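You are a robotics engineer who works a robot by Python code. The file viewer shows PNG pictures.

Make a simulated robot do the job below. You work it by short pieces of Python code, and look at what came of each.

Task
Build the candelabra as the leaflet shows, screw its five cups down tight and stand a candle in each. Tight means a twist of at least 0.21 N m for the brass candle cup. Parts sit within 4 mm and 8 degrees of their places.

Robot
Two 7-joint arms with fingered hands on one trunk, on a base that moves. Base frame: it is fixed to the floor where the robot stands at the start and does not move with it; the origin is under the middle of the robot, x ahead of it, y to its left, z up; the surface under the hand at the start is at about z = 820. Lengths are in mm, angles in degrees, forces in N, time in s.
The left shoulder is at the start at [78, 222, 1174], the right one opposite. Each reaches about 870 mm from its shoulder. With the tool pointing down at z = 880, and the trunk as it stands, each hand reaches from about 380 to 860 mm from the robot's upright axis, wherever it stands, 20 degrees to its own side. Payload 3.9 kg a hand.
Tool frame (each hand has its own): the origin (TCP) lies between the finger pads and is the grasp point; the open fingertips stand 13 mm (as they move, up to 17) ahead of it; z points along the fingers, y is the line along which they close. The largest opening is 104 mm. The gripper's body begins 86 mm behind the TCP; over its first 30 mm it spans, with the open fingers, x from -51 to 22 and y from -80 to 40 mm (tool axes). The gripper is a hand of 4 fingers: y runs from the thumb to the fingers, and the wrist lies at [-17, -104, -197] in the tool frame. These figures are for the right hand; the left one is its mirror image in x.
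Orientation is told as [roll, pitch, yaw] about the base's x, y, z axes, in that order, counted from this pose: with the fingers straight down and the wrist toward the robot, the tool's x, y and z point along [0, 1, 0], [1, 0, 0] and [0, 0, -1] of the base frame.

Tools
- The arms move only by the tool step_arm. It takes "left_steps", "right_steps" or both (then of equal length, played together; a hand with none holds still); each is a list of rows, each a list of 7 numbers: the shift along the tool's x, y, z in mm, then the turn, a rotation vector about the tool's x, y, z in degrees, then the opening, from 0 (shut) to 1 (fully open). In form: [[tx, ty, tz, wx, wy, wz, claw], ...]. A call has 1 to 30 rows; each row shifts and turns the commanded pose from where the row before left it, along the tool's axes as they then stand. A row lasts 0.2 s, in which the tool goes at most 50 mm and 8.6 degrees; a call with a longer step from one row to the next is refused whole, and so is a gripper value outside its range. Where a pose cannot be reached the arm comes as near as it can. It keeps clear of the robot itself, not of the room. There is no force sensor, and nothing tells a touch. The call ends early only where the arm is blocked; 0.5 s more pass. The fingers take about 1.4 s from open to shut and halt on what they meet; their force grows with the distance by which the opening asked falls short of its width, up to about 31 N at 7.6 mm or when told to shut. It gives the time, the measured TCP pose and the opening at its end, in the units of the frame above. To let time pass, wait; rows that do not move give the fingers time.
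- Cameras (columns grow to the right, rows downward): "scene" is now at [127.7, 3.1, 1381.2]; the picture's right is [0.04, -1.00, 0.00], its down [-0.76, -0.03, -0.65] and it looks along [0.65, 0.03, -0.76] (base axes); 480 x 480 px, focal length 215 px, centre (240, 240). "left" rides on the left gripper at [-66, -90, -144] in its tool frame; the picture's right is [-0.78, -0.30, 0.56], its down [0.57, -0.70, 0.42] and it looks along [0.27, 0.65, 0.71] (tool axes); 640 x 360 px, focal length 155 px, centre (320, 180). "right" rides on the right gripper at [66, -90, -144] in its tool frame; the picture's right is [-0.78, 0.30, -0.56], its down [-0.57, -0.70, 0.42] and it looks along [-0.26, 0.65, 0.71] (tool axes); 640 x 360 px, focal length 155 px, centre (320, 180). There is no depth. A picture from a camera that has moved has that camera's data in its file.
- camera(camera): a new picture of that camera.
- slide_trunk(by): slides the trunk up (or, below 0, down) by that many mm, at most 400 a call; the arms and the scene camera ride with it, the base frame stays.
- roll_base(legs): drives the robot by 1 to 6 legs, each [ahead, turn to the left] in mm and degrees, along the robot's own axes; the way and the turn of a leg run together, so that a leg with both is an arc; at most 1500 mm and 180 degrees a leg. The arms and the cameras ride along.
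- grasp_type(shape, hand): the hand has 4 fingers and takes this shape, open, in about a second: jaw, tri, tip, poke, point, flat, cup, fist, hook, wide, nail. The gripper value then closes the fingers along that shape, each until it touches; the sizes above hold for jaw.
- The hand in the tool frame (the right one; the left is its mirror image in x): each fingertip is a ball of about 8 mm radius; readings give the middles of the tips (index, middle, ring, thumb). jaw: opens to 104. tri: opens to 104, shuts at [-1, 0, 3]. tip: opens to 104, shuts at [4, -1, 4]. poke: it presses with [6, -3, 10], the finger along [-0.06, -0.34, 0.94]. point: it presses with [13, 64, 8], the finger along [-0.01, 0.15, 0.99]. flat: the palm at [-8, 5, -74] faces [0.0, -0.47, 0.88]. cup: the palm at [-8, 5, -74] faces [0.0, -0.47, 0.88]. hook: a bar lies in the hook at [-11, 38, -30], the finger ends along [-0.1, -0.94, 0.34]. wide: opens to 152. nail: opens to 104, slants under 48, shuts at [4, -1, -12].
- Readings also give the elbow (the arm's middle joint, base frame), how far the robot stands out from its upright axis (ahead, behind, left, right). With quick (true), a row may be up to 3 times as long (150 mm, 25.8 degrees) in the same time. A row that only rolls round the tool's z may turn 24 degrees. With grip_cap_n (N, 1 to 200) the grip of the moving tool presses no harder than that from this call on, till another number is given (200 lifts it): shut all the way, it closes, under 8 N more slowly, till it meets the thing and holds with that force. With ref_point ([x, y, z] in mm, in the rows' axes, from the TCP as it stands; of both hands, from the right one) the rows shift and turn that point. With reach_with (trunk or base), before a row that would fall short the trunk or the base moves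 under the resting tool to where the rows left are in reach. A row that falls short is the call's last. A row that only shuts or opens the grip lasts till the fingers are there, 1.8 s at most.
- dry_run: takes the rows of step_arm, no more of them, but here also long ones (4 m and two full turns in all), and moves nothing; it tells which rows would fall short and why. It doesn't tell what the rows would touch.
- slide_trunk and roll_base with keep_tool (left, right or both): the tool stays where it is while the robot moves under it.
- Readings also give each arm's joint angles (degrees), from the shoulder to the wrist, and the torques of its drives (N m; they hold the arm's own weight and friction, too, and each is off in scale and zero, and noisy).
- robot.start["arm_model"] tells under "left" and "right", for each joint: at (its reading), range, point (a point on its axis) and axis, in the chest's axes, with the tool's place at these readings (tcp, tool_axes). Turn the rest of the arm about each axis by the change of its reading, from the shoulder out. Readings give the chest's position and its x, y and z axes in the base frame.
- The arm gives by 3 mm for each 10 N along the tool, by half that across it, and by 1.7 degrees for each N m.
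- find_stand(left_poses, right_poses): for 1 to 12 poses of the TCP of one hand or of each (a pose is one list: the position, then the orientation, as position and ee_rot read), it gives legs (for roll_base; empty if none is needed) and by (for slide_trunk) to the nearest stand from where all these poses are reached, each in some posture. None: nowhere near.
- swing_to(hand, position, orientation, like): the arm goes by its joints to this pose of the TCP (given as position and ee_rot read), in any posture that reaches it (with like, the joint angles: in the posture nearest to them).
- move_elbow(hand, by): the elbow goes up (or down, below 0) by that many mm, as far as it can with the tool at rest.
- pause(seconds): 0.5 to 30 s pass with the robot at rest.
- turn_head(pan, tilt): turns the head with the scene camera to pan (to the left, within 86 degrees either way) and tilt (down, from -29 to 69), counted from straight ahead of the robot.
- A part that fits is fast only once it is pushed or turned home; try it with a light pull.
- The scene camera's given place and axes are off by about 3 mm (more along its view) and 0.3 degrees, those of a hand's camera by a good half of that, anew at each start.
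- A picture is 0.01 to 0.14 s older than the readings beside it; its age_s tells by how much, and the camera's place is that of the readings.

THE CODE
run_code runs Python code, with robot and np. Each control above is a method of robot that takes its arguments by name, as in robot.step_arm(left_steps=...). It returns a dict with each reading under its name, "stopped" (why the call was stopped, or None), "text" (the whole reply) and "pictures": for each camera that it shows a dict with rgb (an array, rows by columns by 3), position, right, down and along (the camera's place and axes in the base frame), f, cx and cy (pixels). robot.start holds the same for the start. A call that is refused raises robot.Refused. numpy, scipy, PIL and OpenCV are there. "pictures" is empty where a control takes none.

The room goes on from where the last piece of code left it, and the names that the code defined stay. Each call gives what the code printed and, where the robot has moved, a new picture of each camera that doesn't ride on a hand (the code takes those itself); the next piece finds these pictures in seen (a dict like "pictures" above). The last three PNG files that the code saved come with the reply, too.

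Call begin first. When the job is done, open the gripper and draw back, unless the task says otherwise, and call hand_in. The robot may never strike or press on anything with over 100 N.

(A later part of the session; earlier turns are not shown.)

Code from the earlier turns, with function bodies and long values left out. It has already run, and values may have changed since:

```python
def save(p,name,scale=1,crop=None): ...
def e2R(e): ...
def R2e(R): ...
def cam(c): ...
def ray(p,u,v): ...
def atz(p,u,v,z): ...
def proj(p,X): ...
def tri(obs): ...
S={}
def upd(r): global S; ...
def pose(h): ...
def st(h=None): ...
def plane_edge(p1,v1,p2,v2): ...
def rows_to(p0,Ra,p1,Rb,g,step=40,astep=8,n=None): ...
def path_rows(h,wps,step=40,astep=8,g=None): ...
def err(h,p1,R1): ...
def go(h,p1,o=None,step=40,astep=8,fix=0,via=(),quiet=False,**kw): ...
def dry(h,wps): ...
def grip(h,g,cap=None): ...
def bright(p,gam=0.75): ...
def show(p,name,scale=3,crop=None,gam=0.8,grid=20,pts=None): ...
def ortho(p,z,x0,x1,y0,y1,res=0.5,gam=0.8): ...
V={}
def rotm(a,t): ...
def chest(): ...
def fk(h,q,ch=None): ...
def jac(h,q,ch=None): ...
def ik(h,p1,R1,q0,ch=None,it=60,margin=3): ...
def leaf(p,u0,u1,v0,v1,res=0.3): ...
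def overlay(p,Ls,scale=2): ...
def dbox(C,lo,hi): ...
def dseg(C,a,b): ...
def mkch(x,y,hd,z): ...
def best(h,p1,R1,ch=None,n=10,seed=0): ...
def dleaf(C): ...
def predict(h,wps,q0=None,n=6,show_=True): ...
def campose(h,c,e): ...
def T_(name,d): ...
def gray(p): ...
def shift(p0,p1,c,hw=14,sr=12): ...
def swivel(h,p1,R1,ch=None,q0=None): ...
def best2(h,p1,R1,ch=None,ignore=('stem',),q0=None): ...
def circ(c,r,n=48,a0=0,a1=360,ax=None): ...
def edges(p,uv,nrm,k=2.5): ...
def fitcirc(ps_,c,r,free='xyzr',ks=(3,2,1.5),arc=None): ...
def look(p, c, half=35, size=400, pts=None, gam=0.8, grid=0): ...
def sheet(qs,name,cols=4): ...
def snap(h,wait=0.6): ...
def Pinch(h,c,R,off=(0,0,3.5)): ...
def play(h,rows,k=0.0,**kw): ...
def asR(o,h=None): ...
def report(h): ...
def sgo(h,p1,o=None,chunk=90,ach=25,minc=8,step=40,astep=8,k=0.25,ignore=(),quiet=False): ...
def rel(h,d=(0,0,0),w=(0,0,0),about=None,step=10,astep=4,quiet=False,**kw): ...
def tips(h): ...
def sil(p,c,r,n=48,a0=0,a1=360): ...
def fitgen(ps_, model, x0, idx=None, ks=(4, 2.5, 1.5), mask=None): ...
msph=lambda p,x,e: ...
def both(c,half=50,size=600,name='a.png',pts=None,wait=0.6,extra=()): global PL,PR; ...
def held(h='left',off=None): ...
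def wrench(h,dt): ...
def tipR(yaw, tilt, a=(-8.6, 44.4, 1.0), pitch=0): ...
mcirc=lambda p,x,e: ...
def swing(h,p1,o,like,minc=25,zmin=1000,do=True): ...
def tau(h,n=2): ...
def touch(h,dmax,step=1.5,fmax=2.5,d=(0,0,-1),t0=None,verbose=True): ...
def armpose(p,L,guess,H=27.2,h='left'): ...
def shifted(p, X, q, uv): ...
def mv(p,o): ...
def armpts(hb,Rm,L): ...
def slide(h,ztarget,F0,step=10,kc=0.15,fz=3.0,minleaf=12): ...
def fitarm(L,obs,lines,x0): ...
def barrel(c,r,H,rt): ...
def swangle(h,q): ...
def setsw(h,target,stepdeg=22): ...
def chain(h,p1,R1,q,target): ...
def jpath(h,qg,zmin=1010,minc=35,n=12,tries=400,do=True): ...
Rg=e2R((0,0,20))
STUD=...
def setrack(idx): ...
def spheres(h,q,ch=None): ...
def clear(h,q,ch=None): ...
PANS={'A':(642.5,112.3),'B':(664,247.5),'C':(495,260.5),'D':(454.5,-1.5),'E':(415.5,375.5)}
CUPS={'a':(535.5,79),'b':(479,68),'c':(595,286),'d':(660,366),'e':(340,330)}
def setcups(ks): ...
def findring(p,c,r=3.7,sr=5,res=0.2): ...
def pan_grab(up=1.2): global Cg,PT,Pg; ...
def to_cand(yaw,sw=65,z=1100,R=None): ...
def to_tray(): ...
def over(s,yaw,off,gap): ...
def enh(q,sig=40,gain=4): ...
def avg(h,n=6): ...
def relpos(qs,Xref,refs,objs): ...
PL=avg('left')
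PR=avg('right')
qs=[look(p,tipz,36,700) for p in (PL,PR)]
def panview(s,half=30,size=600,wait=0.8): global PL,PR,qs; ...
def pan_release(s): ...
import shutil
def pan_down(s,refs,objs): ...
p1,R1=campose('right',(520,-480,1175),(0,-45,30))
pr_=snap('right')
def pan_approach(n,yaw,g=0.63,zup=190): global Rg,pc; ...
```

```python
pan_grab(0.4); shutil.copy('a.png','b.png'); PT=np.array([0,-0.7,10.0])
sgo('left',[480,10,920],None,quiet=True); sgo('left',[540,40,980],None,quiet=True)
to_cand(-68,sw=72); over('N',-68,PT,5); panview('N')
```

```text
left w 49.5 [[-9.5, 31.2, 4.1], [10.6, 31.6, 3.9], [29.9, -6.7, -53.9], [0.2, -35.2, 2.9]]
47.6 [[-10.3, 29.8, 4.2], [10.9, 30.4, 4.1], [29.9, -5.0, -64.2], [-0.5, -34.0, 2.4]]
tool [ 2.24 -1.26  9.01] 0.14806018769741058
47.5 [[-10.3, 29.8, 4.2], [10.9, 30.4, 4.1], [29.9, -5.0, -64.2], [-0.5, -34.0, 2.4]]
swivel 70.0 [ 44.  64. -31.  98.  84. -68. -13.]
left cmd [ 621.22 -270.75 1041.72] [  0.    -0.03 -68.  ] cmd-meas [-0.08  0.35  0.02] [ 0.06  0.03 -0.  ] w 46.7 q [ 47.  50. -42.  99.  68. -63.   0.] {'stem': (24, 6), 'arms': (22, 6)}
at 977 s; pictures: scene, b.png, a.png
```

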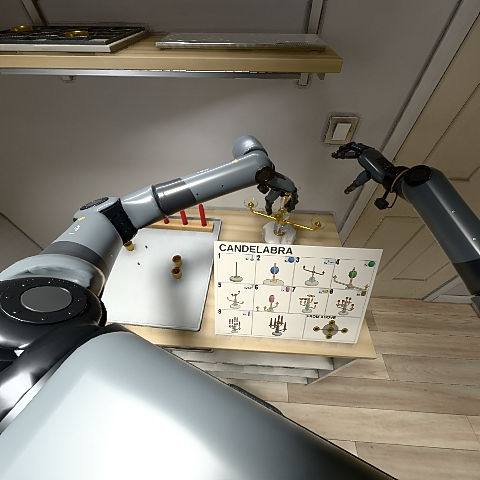

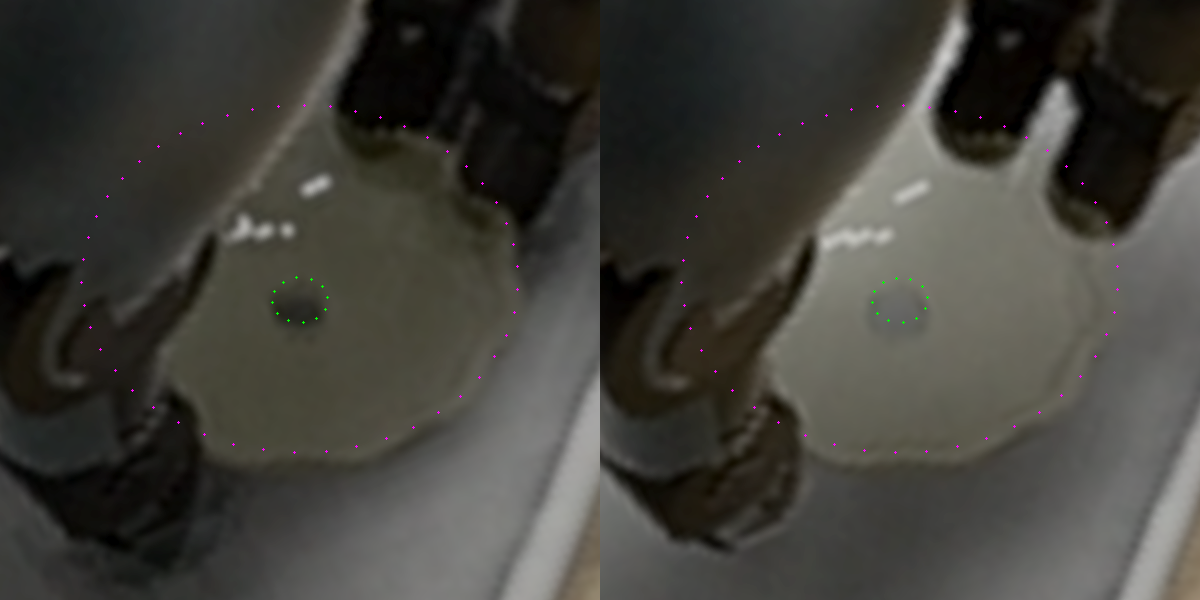

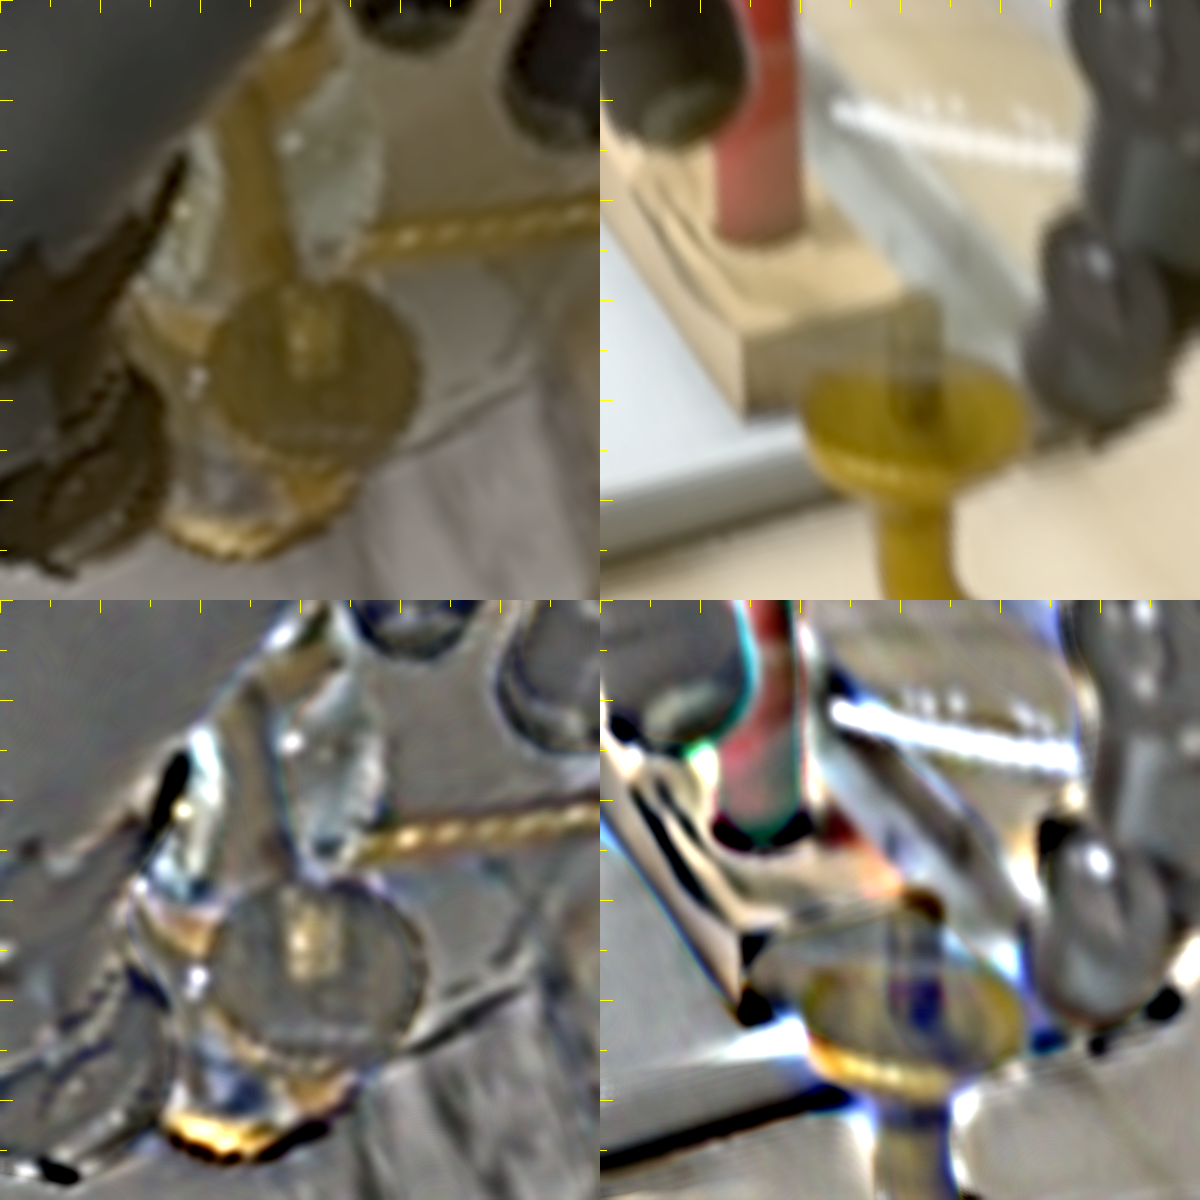

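```python
PLn,PRn,Pn=PL,PR,pose('left')
rel('left',(-10,25,50),step=10); print(S['left_fingertips'])
upd(robot.pause(seconds=0.6));PL=avg('left',4);PR=avg('right',4);y=held(off=PT)
qq=[look(p,y,40,600,[circ(y,3.7,12),circ(y+[0,0,8],28)],gam=0.7) for p in (PL,PR)]
sheet([q['img'] for q in qq]+[enh(q) for q in qq],'a.png',2)
```

```text
left cmd [ 611.22 -245.76 1091.72] [  0.    -0.03 -68.  ] cmd-meas [ 0.52  0.74 -1.28] [ 0.06  0.03 -0.1 ] w 46.7 q [ 47.  57. -38. 105.  74. -67.   2.] {}
[[-10.2, 30.2, 4.0], [10.9, 30.4, 4.1], [29.9, -4.1, -64.4], [-0.3, -33.9, 2.9]]
at 979 s; pictures: scene, a.png
```

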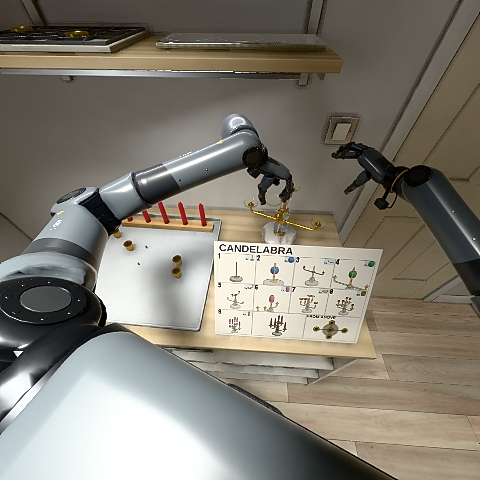

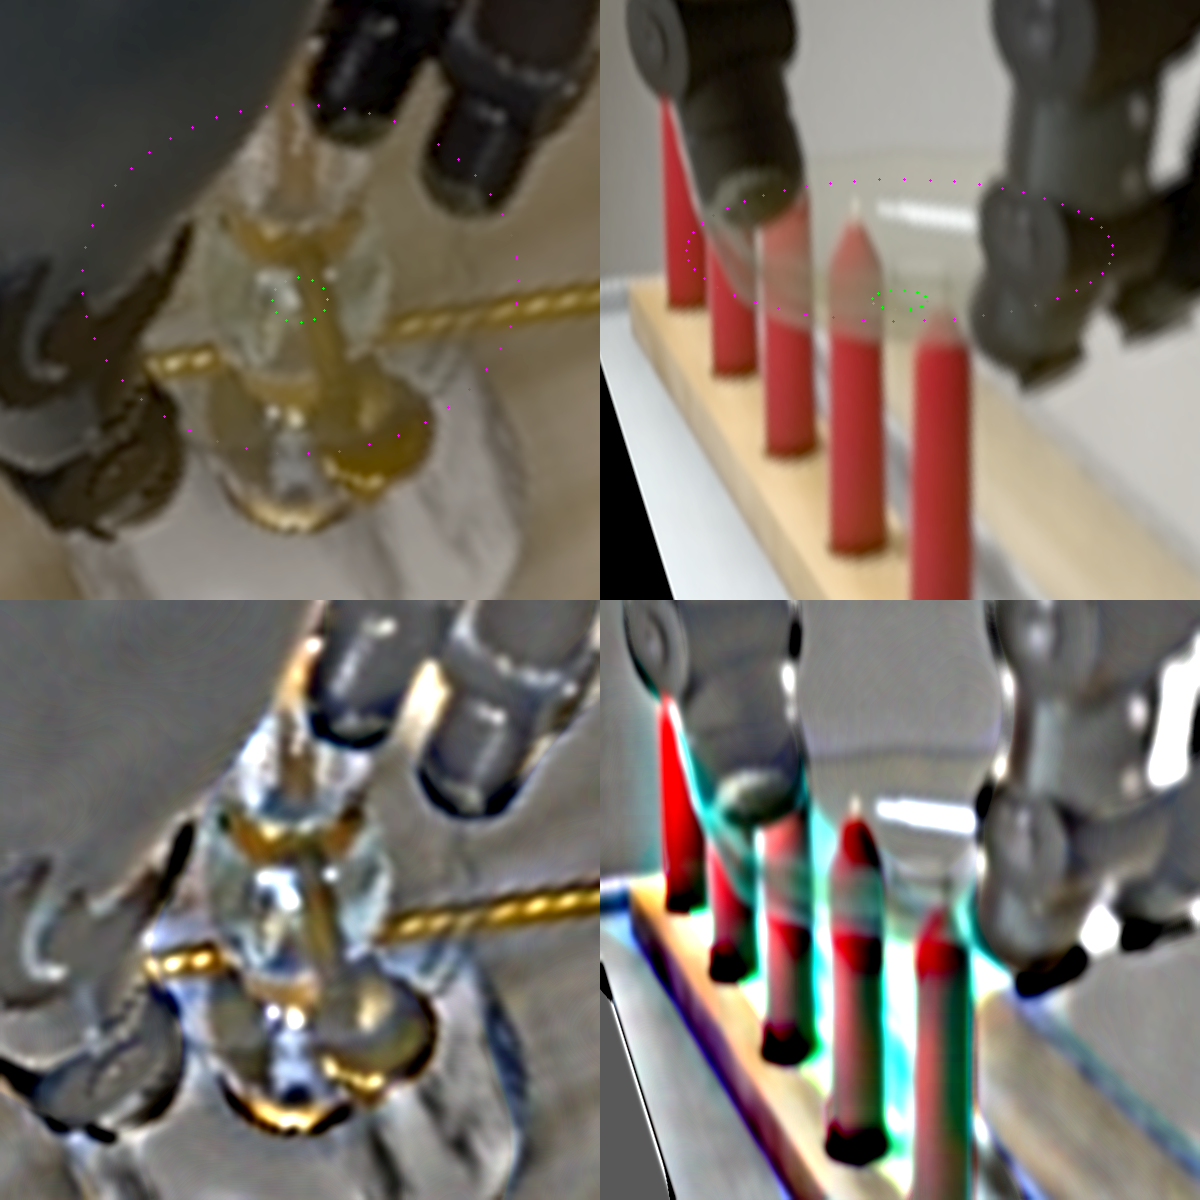

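```python
sgo('left',[635,-200,1110],None,step=20)
upd(robot.pause(seconds=0.6));PL=avg('left',4);PR=avg('right',4);y=held(off=PT)
qq=[look(p,y,40,600,[circ(y,3.7,12),circ(y+[0,0,8],28)],gam=0.7) for p in (PL,PR)]
sheet([q['img'] for q in qq]+[enh(q) for q in qq],'a.png',2)
```

```text
left cmd [ 634.95 -199.8  1110.22] [ -0.    -0.07 -68.  ] cmd-meas [ 0.15 -0.6  -0.68] [ 0.12  0.05 -0.  ] w 46.7 q [ 46.  62. -33. 103.  80. -68.  -5.] {'shelf': (22, 3)}
at 980 s; pictures: scene, a.png
```

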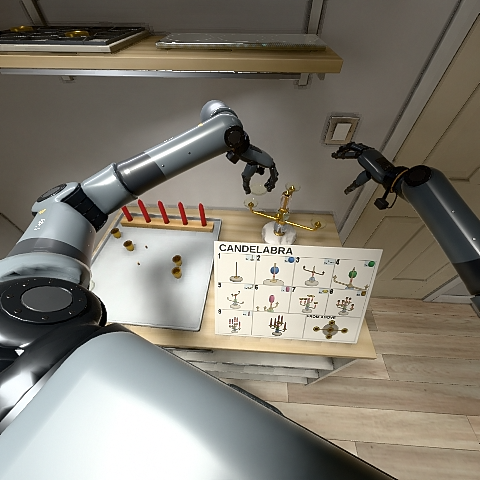

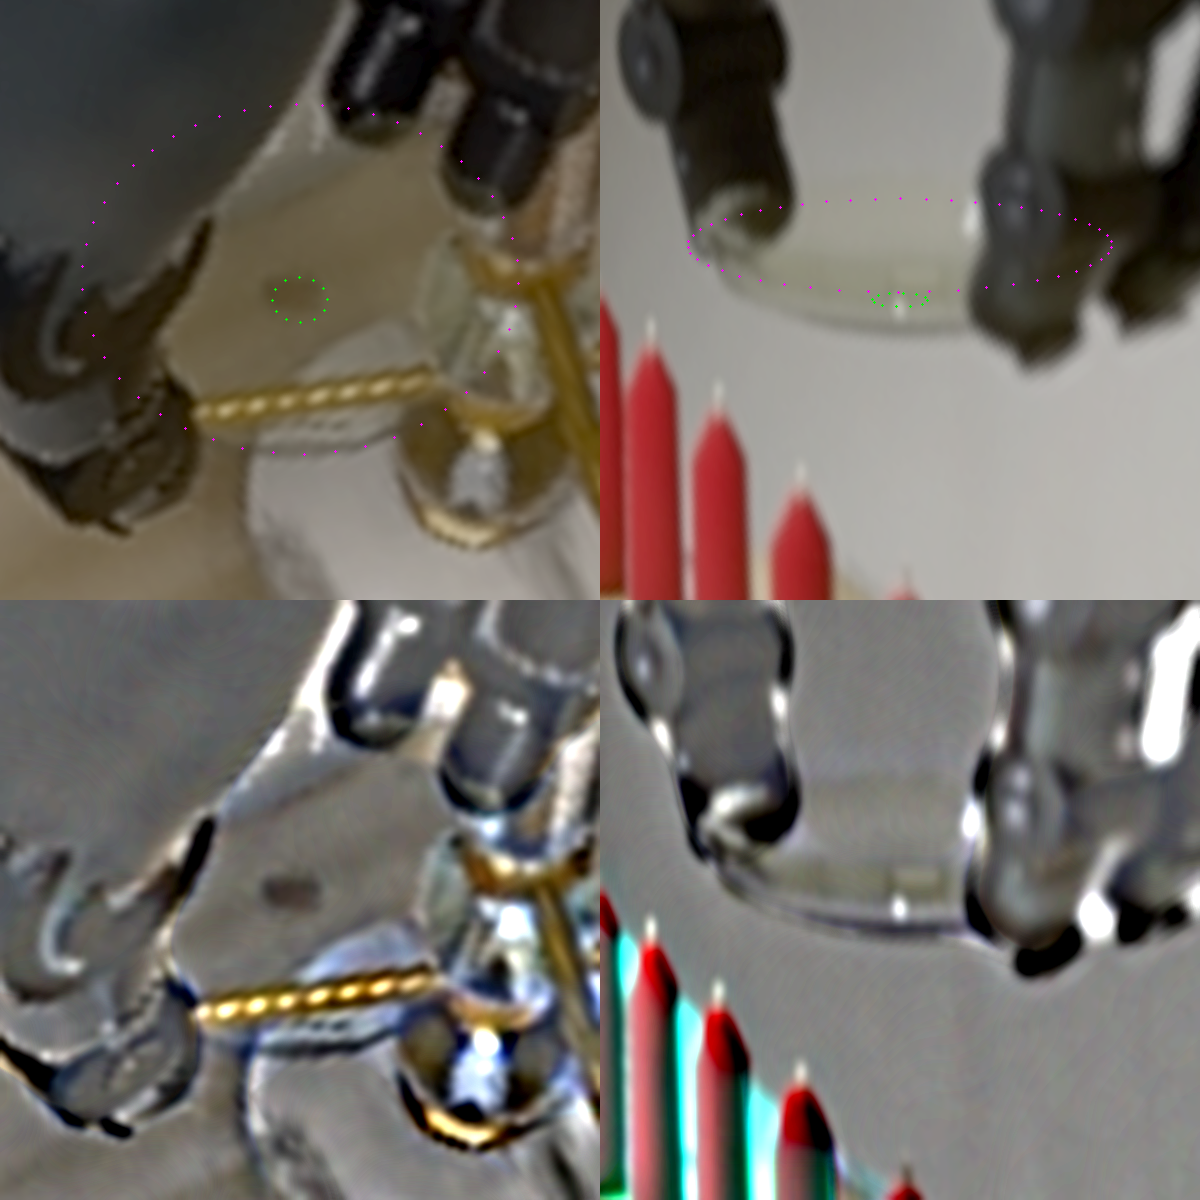

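```python
P,R=pose('left')
def along_to(q,uv,X): d=ray(q,*uv);o=X-q['position'];return q['position']+d*(o@d)
HL=R.T@(along_to(qq[0],(291,292),y)-P); HR=R.T@(along_to(qq[1],(318,278),y)-P); print(HL,HR)
over('N',-68,PT,5); panview('N'); P,R=pose('left')
uv=[proj(qs[0],P+R@HL),proj(qs[1],P+R@HR)]; print(uv)
```

```text
[ 1.48 -0.73  9.37] [2.19 0.5  7.15]
left cmd [ 621.1  -270.33 1041.54] [  0.03  -0.03 -68.  ] cmd-meas [ 0.2  -0.63  0.44] [ 0.04  0.09 -0.  ] w 46.6 q [ 47.  51. -42.  99.  68. -63.   1.] {'stem': (24, 6), 'arms': (23, 6)}
[array([280.72, 267.5 ]), array([318.4 , 228.47])]
at 985 s; pictures: scene, a.png
```

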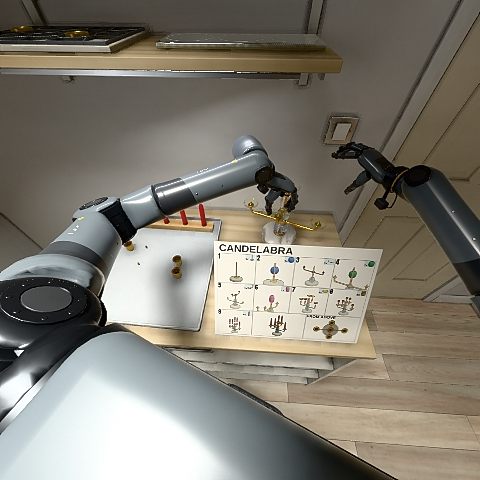

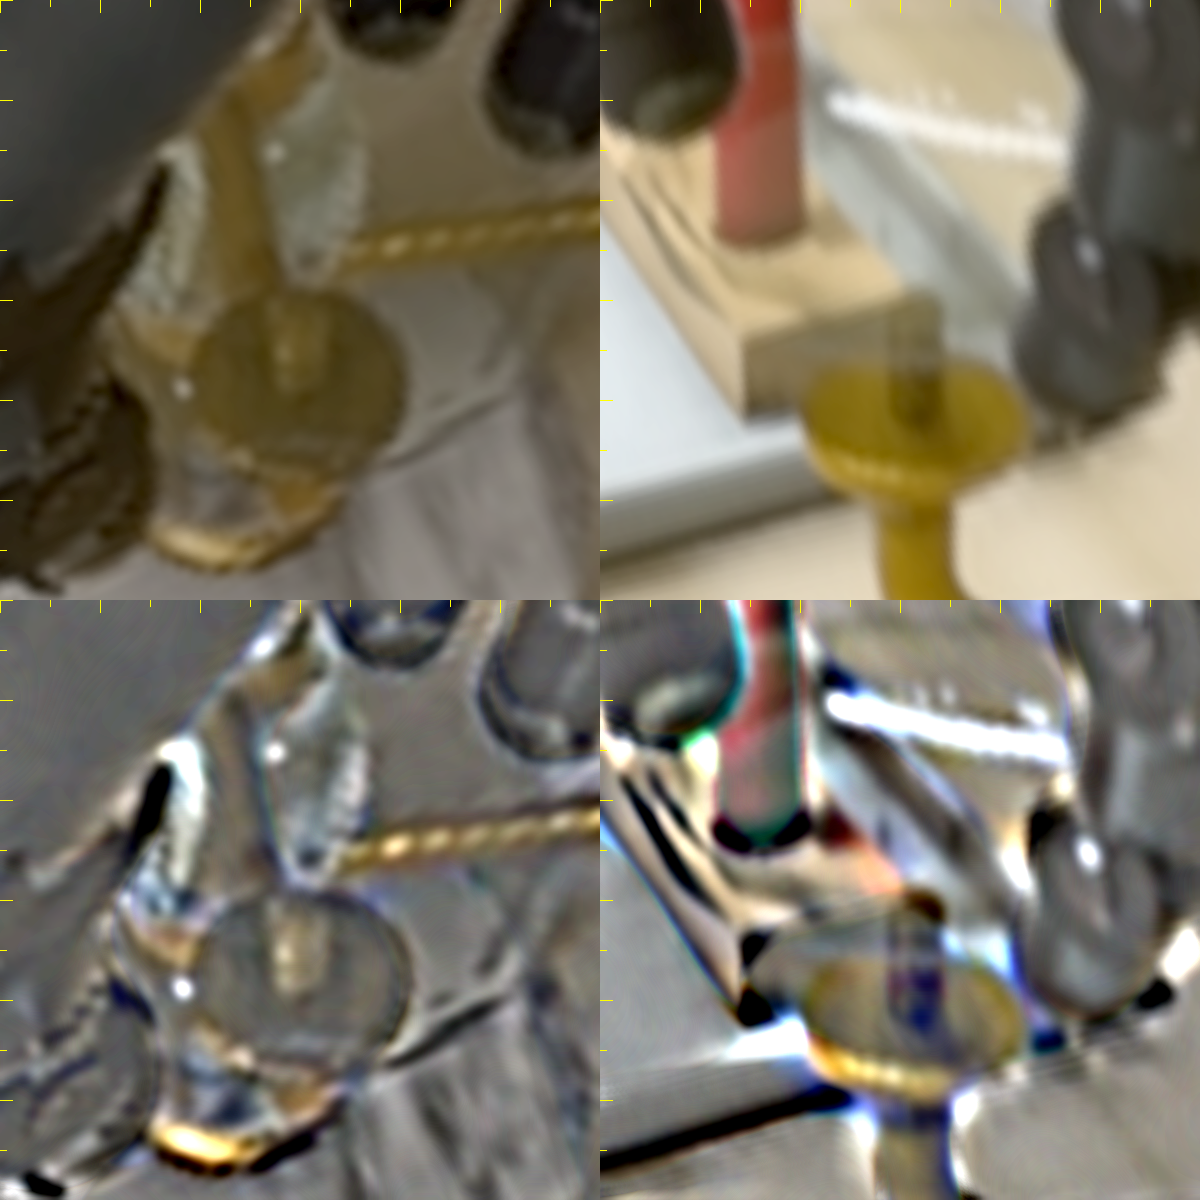

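```python
pan_down('N',[(298,381),(315,418)],[(281,268),(316,232)])
```

```text
obj-ref [ 0.64  1.62 21.15] [[-0.9, -2.1], [-1.7, 1.4]]
  z 1039.3 1040.7 F [ 0.09 -0.15 -0.3 ]
  z 1038.1 1040.7 F [-0.03  0.13  0.03]
  z 1036.9 1037.6 F [-0.18 -0.01 -0.09]
  z 1035.7 1036.8 F [ 0.03 -0.01 -0.08]
  z 1034.5 1034.1 F [-0.13 -0.01  0.07]
  z 1033.3 1033.0 F [-0.04 -0.06 -0.03]
  z 1032.1 1032.6 F [-0.35 -0.04  0.23]
  z 1030.9 1031.2 F [-0.06  0.02 -0.1 ]
  z 1029.7 1029.4 F [-0.09 -0.11 -0.  ]
  z 1028.5 1029.7 F [-0.12  0.04 -0.02]
  z 1027.3 1028.7 F [ 0.25 -0.06 -0.33]
  z 1026.1 1025.9 F [ 0.03 -0.03 -0.04]
  z 1024.9 1025.5 F [ 0.16 -0.11 -0.36]
  z 1023.7 1024.3 F [ 0.11  0.21 -0.03]
  z 1022.5 1022.8 F [ 0.18 -0.07  0.93]
  z 1021.3 1022.3 F [-0.37  0.23  2.26]
True TCP over disc 9.074538492470879
at 1014 s; pictures: scene, a.png
```

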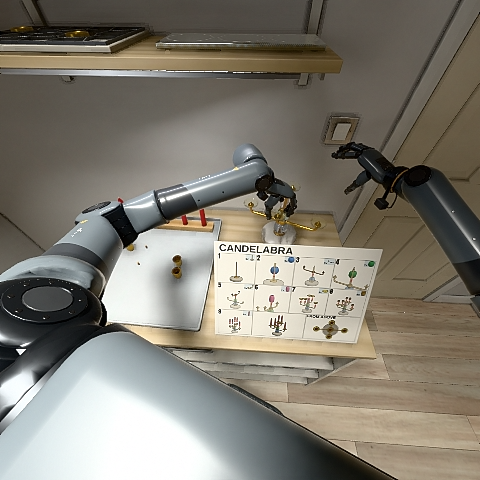

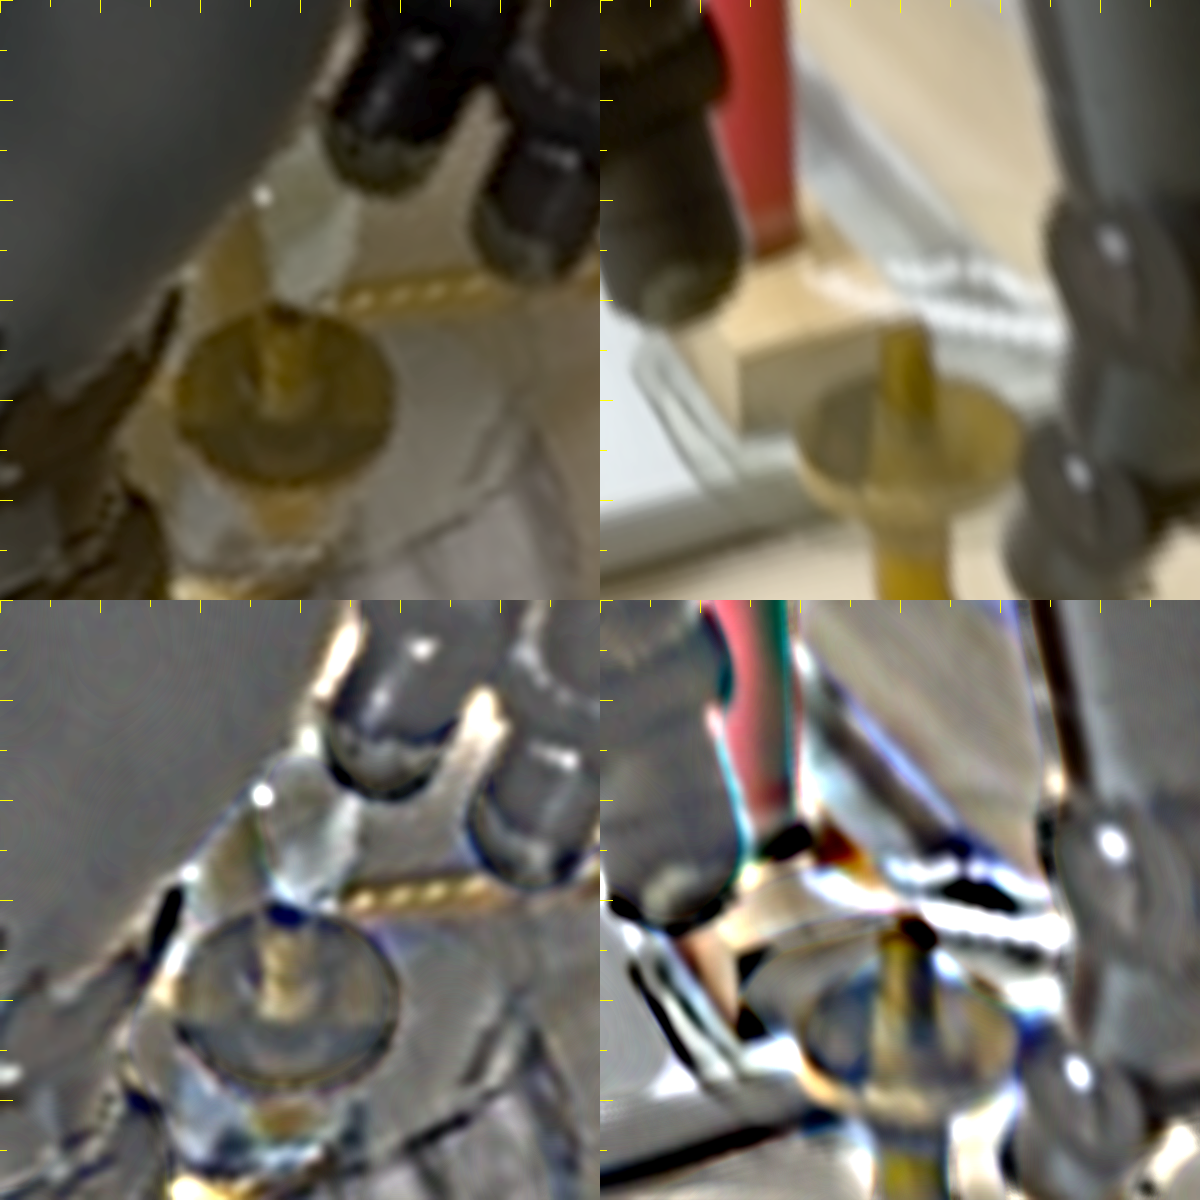

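```python
rel('left',(0,0,0.7),quiet=True); pan_release('N'); to_tray()
sgo('left',[500,300,980],(0,0,-8),quiet=True); setsw('left',50)
pan_approach('E',-8,0.6,100)
```

```text
final [ 620.46 -271.95 1023.04] [ 620.  -273.1 1022.4] [ 620.92 -269.96 1013.23]
left w 61.4 [[-10.2, 37.7, 3.7], [10.9, 39.0, 4.5], [29.8, -7.4, -54.8], [1.2, -39.8, 2.5]]
swivel 50.5 [ 34.  50. -19. 106.  52. -79.  18.]
swivel 54.3 [ -8.  55.   9. 125.  36. -80.  41.]
swivel 51.4 [-33.  38.  43. 115.  58. -69.  -9.]
left w 61.4 [[-10.2, 37.7, 3.7], [10.9, 39.0, 4.5], [30.2, -6.6, -53.5], [-0.2, -40.1, 3.3]]
ring [416.3 376.9 830. ] 0.254606693983078
left cmd [415.64 375.18 848.96] [-0.04  0.04 -8.04] cmd-meas [ 0.14 -0.32  0.06] [ 0.05 -0.07  0.06] w 61.4 q [-37.  28.  43.  99.  65. -58. -34.] {'cups': (31, 6)}
  z 842.5 842.9 F [-0.27  0.03  0.36]
  z 841.0 841.9 F [-0.01  0.09  0.01]
  z 839.5 840.7 F [-0.18  0.18  0.11]
  z 838.0 838.7 F [0.12 0.34 1.7 ]
ring [416.1 374.5 830. ] 0.13786211609840393 tool [ 0.47 -0.35 11.  ] px [326.82 214.31] [837.25 836.41 894.46 837.77]
at 1044 s; pictures: scene, b.png, a.png
```

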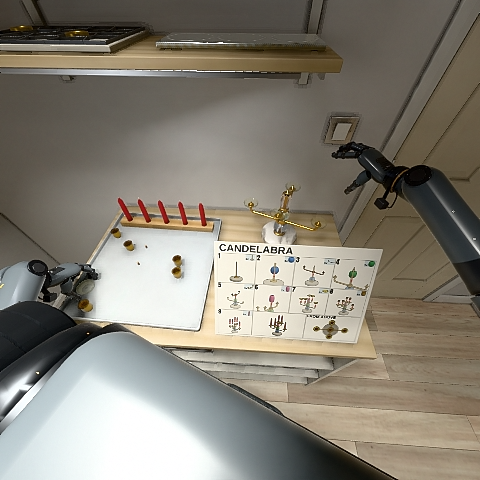

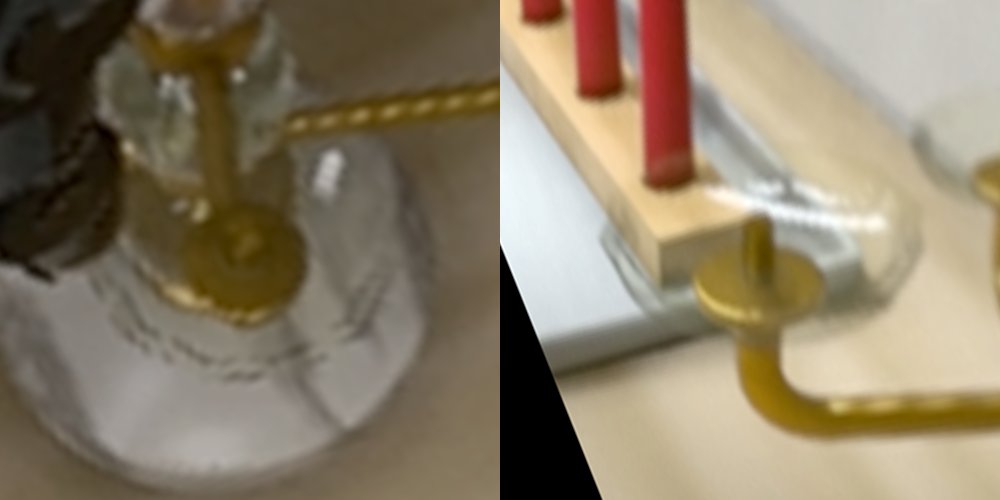

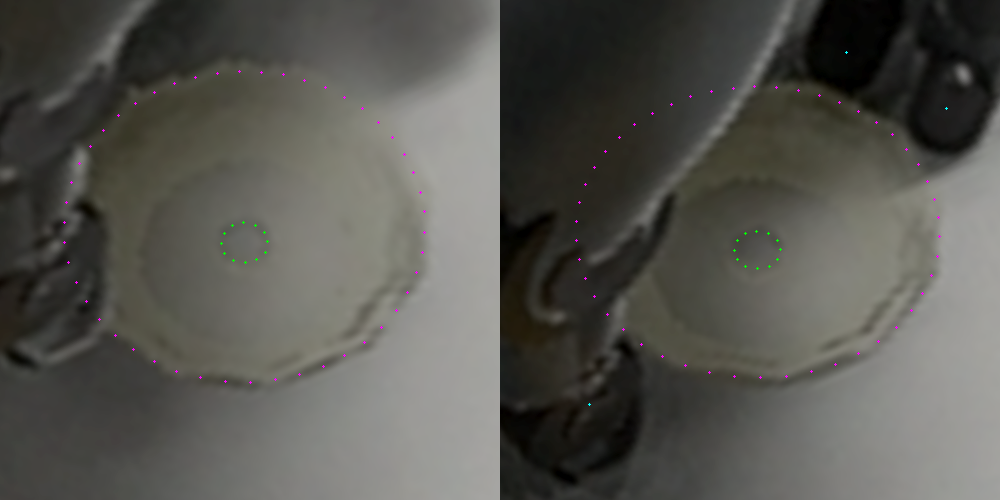

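```python
pan_grab(0.0); shutil.copy('a.png','b.png'); PT=np.array([0,-0.7,10.0])
to_cand(-60,sw=70); over('C',-60,PT,5); panview('C')
```

```text
left w 48.7 [[-10.0, 31.5, 3.8], [11.5, 32.5, 3.8], [30.2, -6.4, -60.1], [0.1, -34.6, 2.8]]
48.7 [[-10.0, 31.5, 3.8], [11.5, 32.5, 3.8], [30.2, -4.8, -63.1], [0.1, -34.6, 2.8]]
tool [ 0.73 -1.39 11.  ] 0.13074557483196259
48.5 [[-10.0, 31.5, 3.8], [11.5, 32.5, 3.8], [30.2, -4.8, -63.1], [0.1, -34.6, 2.8]]
swivel 66.3 [ 41.  62. -28. 101.  76. -68.  -2.]
left cmd [ 696.77 -301.87 1076.76] [ -0.03  -0.   -60.  ] cmd-meas [-0.03 -0.77  0.56] [ 0.03 -0.06  0.  ] w 47.6 q [ 59.  40. -42.  78.  66. -65.  -0.] {'stem': (13, 6)}
at 1066 s; pictures: scene, b.png, a.png
```

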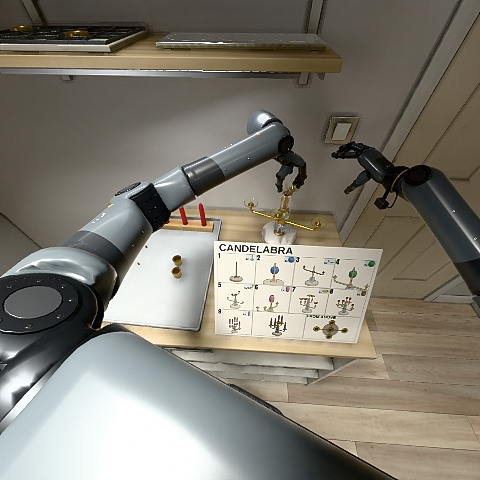

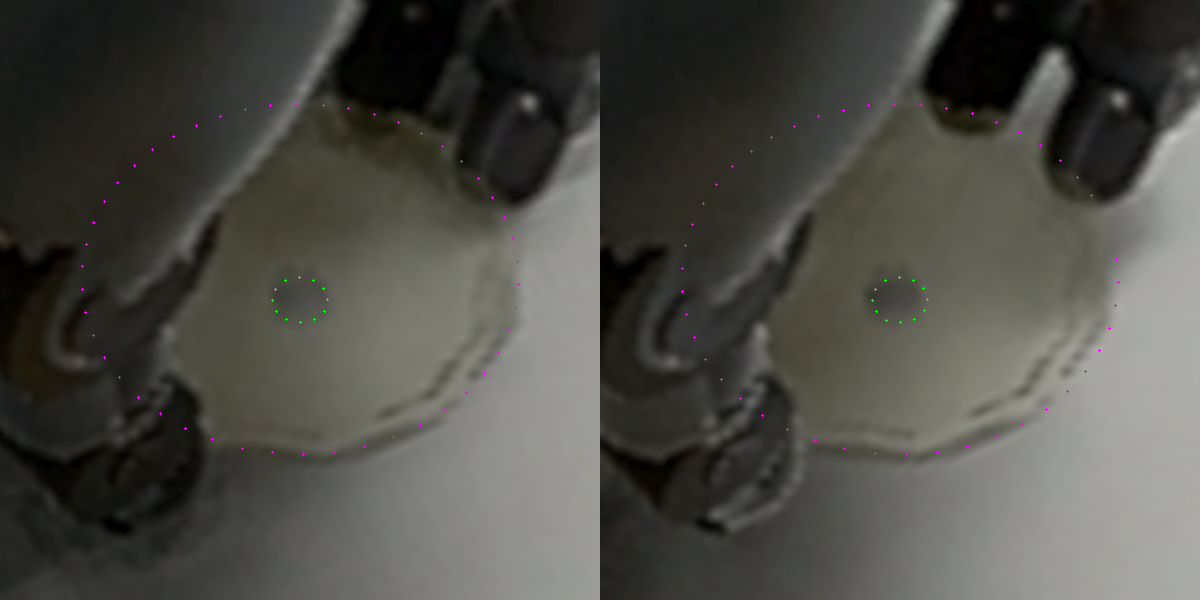

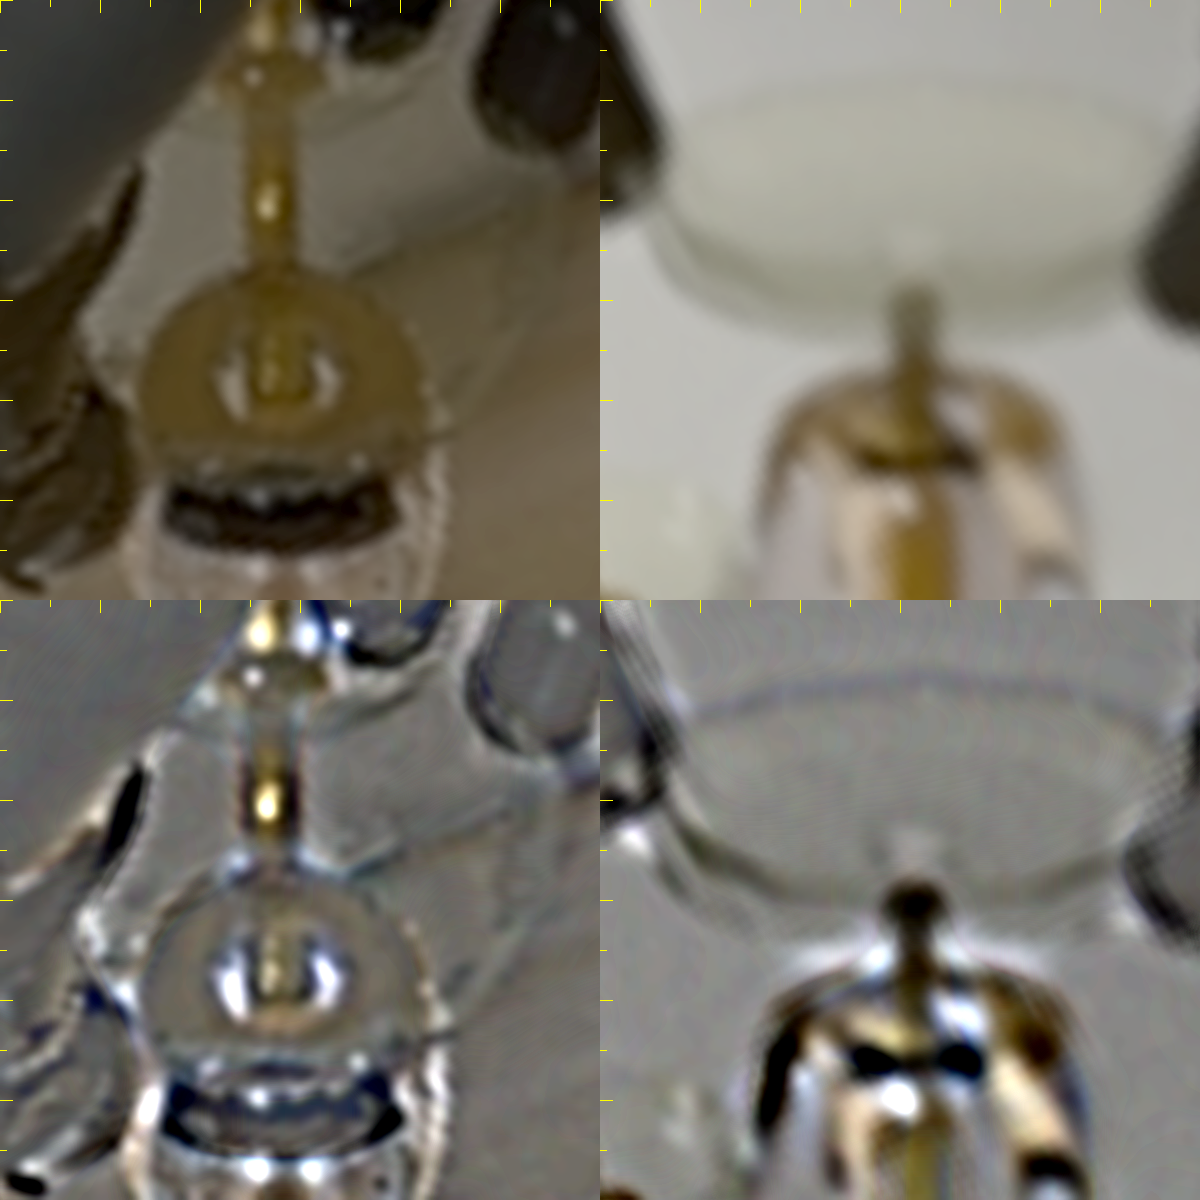

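```python
P,R=pose('left'); uv=proj(qs[0],P+R@np.array([0.73,-1.39,11.]))+[-4,-4]; print(uv)
pan_down('C',[(280,385),(315,428)],[tuple(uv),(311,252)])
```

```text
[274.66 280.6 ]
obj-ref [-0.17  0.46 19.45] [[0.0, -0.1], [-0.1, 0.0]]
  z 1074.6 1074.0 F [ 0.11 -0.04 -0.06]
  z 1073.4 1073.6 F [ 0.21  0.12 -0.09]
  z 1072.2 1072.8 F [-0.3   0.38  0.32]
  z 1071.0 1072.4 F [-0.33  0.33  0.16]
  z 1069.8 1070.4 F [-0.46  0.3   0.46]
  z 1068.6 1068.8 F [-0.59  0.4   0.3 ]
  z 1067.4 1068.6 F [ 0.13 -0.02 -0.16]
  z 1066.2 1067.3 F [ 0.23  0.14 -0.09]
  z 1065.0 1064.5 F [-0.1   0.19  0.22]
  z 1063.8 1063.3 F [ 0.2   0.2  -0.05]
  z 1062.6 1062.2 F [ 0.26 -0.14 -0.27]
  z 1061.4 1062.1 F [ 0.25 -0.05  0.27]
  z 1060.2 1061.5 F [-0.21  0.3   2.21]
True TCP over disc 13.0
at 1088 s; pictures: scene, a.png
```

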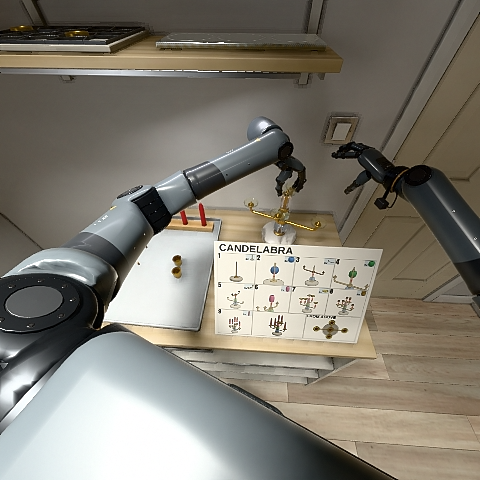

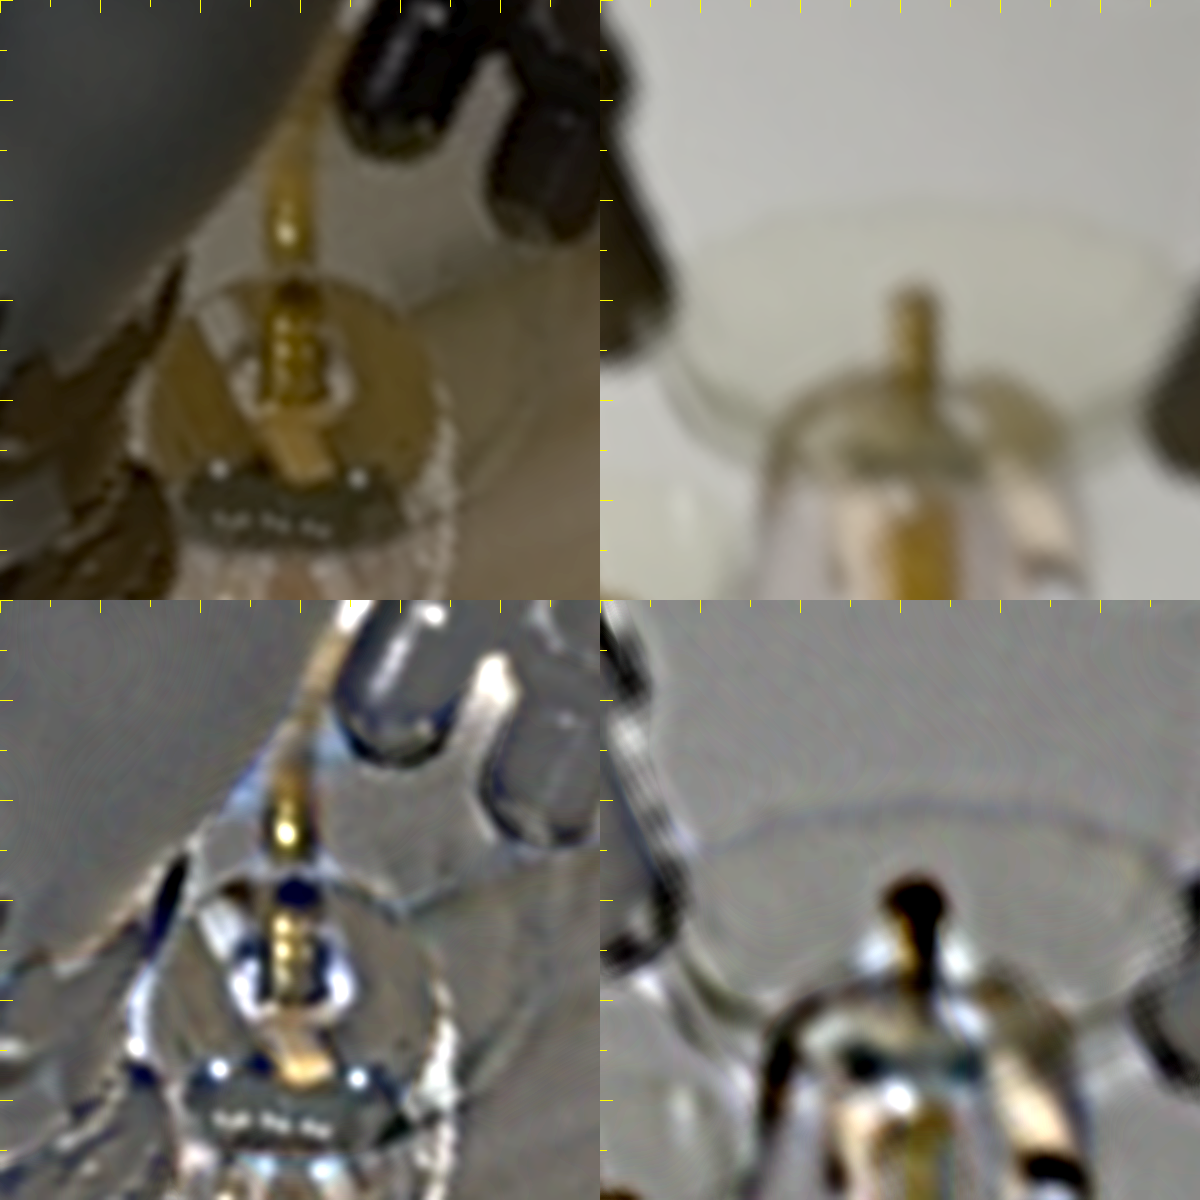

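```python
pan_release('C'); to_tray()
sgo('left',[590,130,940],(0,0,10),quiet=True); V['u1']=snap('left')
sgo('left',[560,200,900],(-20,-15,0),quiet=True); V['u2']=snap('left')
def cupmodel(c,z0=827.5):
    return [np.vstack([circ([*c[:2],z0+39.5],16.3,36),circ([*c[:2],z0+39.5],11.5,24)]),np.vstack([circ([*c[:2],z0+25],14.3,24),circ([*c[:2],z0+8],14.3,24),circ([*c[:2],z0],10,24)])]
for k in 'ab': print(k,fitgen([V[j] for j in ('u1','u2','k1')],mcirc,[*CUPS[k],867,16.3],ks=(2.5,2,1.5)),fitgen([V[j] for j in ('u1','u2','k1')],mcirc,[*CUPS[k],867,11.3],ks=(2.5,2,1.5)))
sheet([look(V[j],[*CUPS[k],850],32,450,cupmodel(CUPS[k])) for k in 'ab' for j in ('u1','u2','k1','h9')],'a.png')
```

```text
final [ 696.93 -302.34 1061.16] [ 696.9 -302.3 1061.7] [ 696.4 -301.6 1048.5]
left w 61.6 [[-9.7, 39.4, 3.5], [10.4, 39.2, 4.0], [30.8, -7.2, -54.9], [0.4, -40.0, 3.3]]
swivel 48.3 [ 33.  48. -18. 106.  50. -80.  17.]
swivel 51.5 [ -7.  52.   9. 124.  34. -82.  40.]
a [533.78  80.95 860.53  16.59] [533.14  80.65 865.03  12.08]
b [479.44  68.63 862.08  14.54] [479.27  69.61 863.7   13.13]
at 1105 s; pictures: scene, b.png, a.png
```

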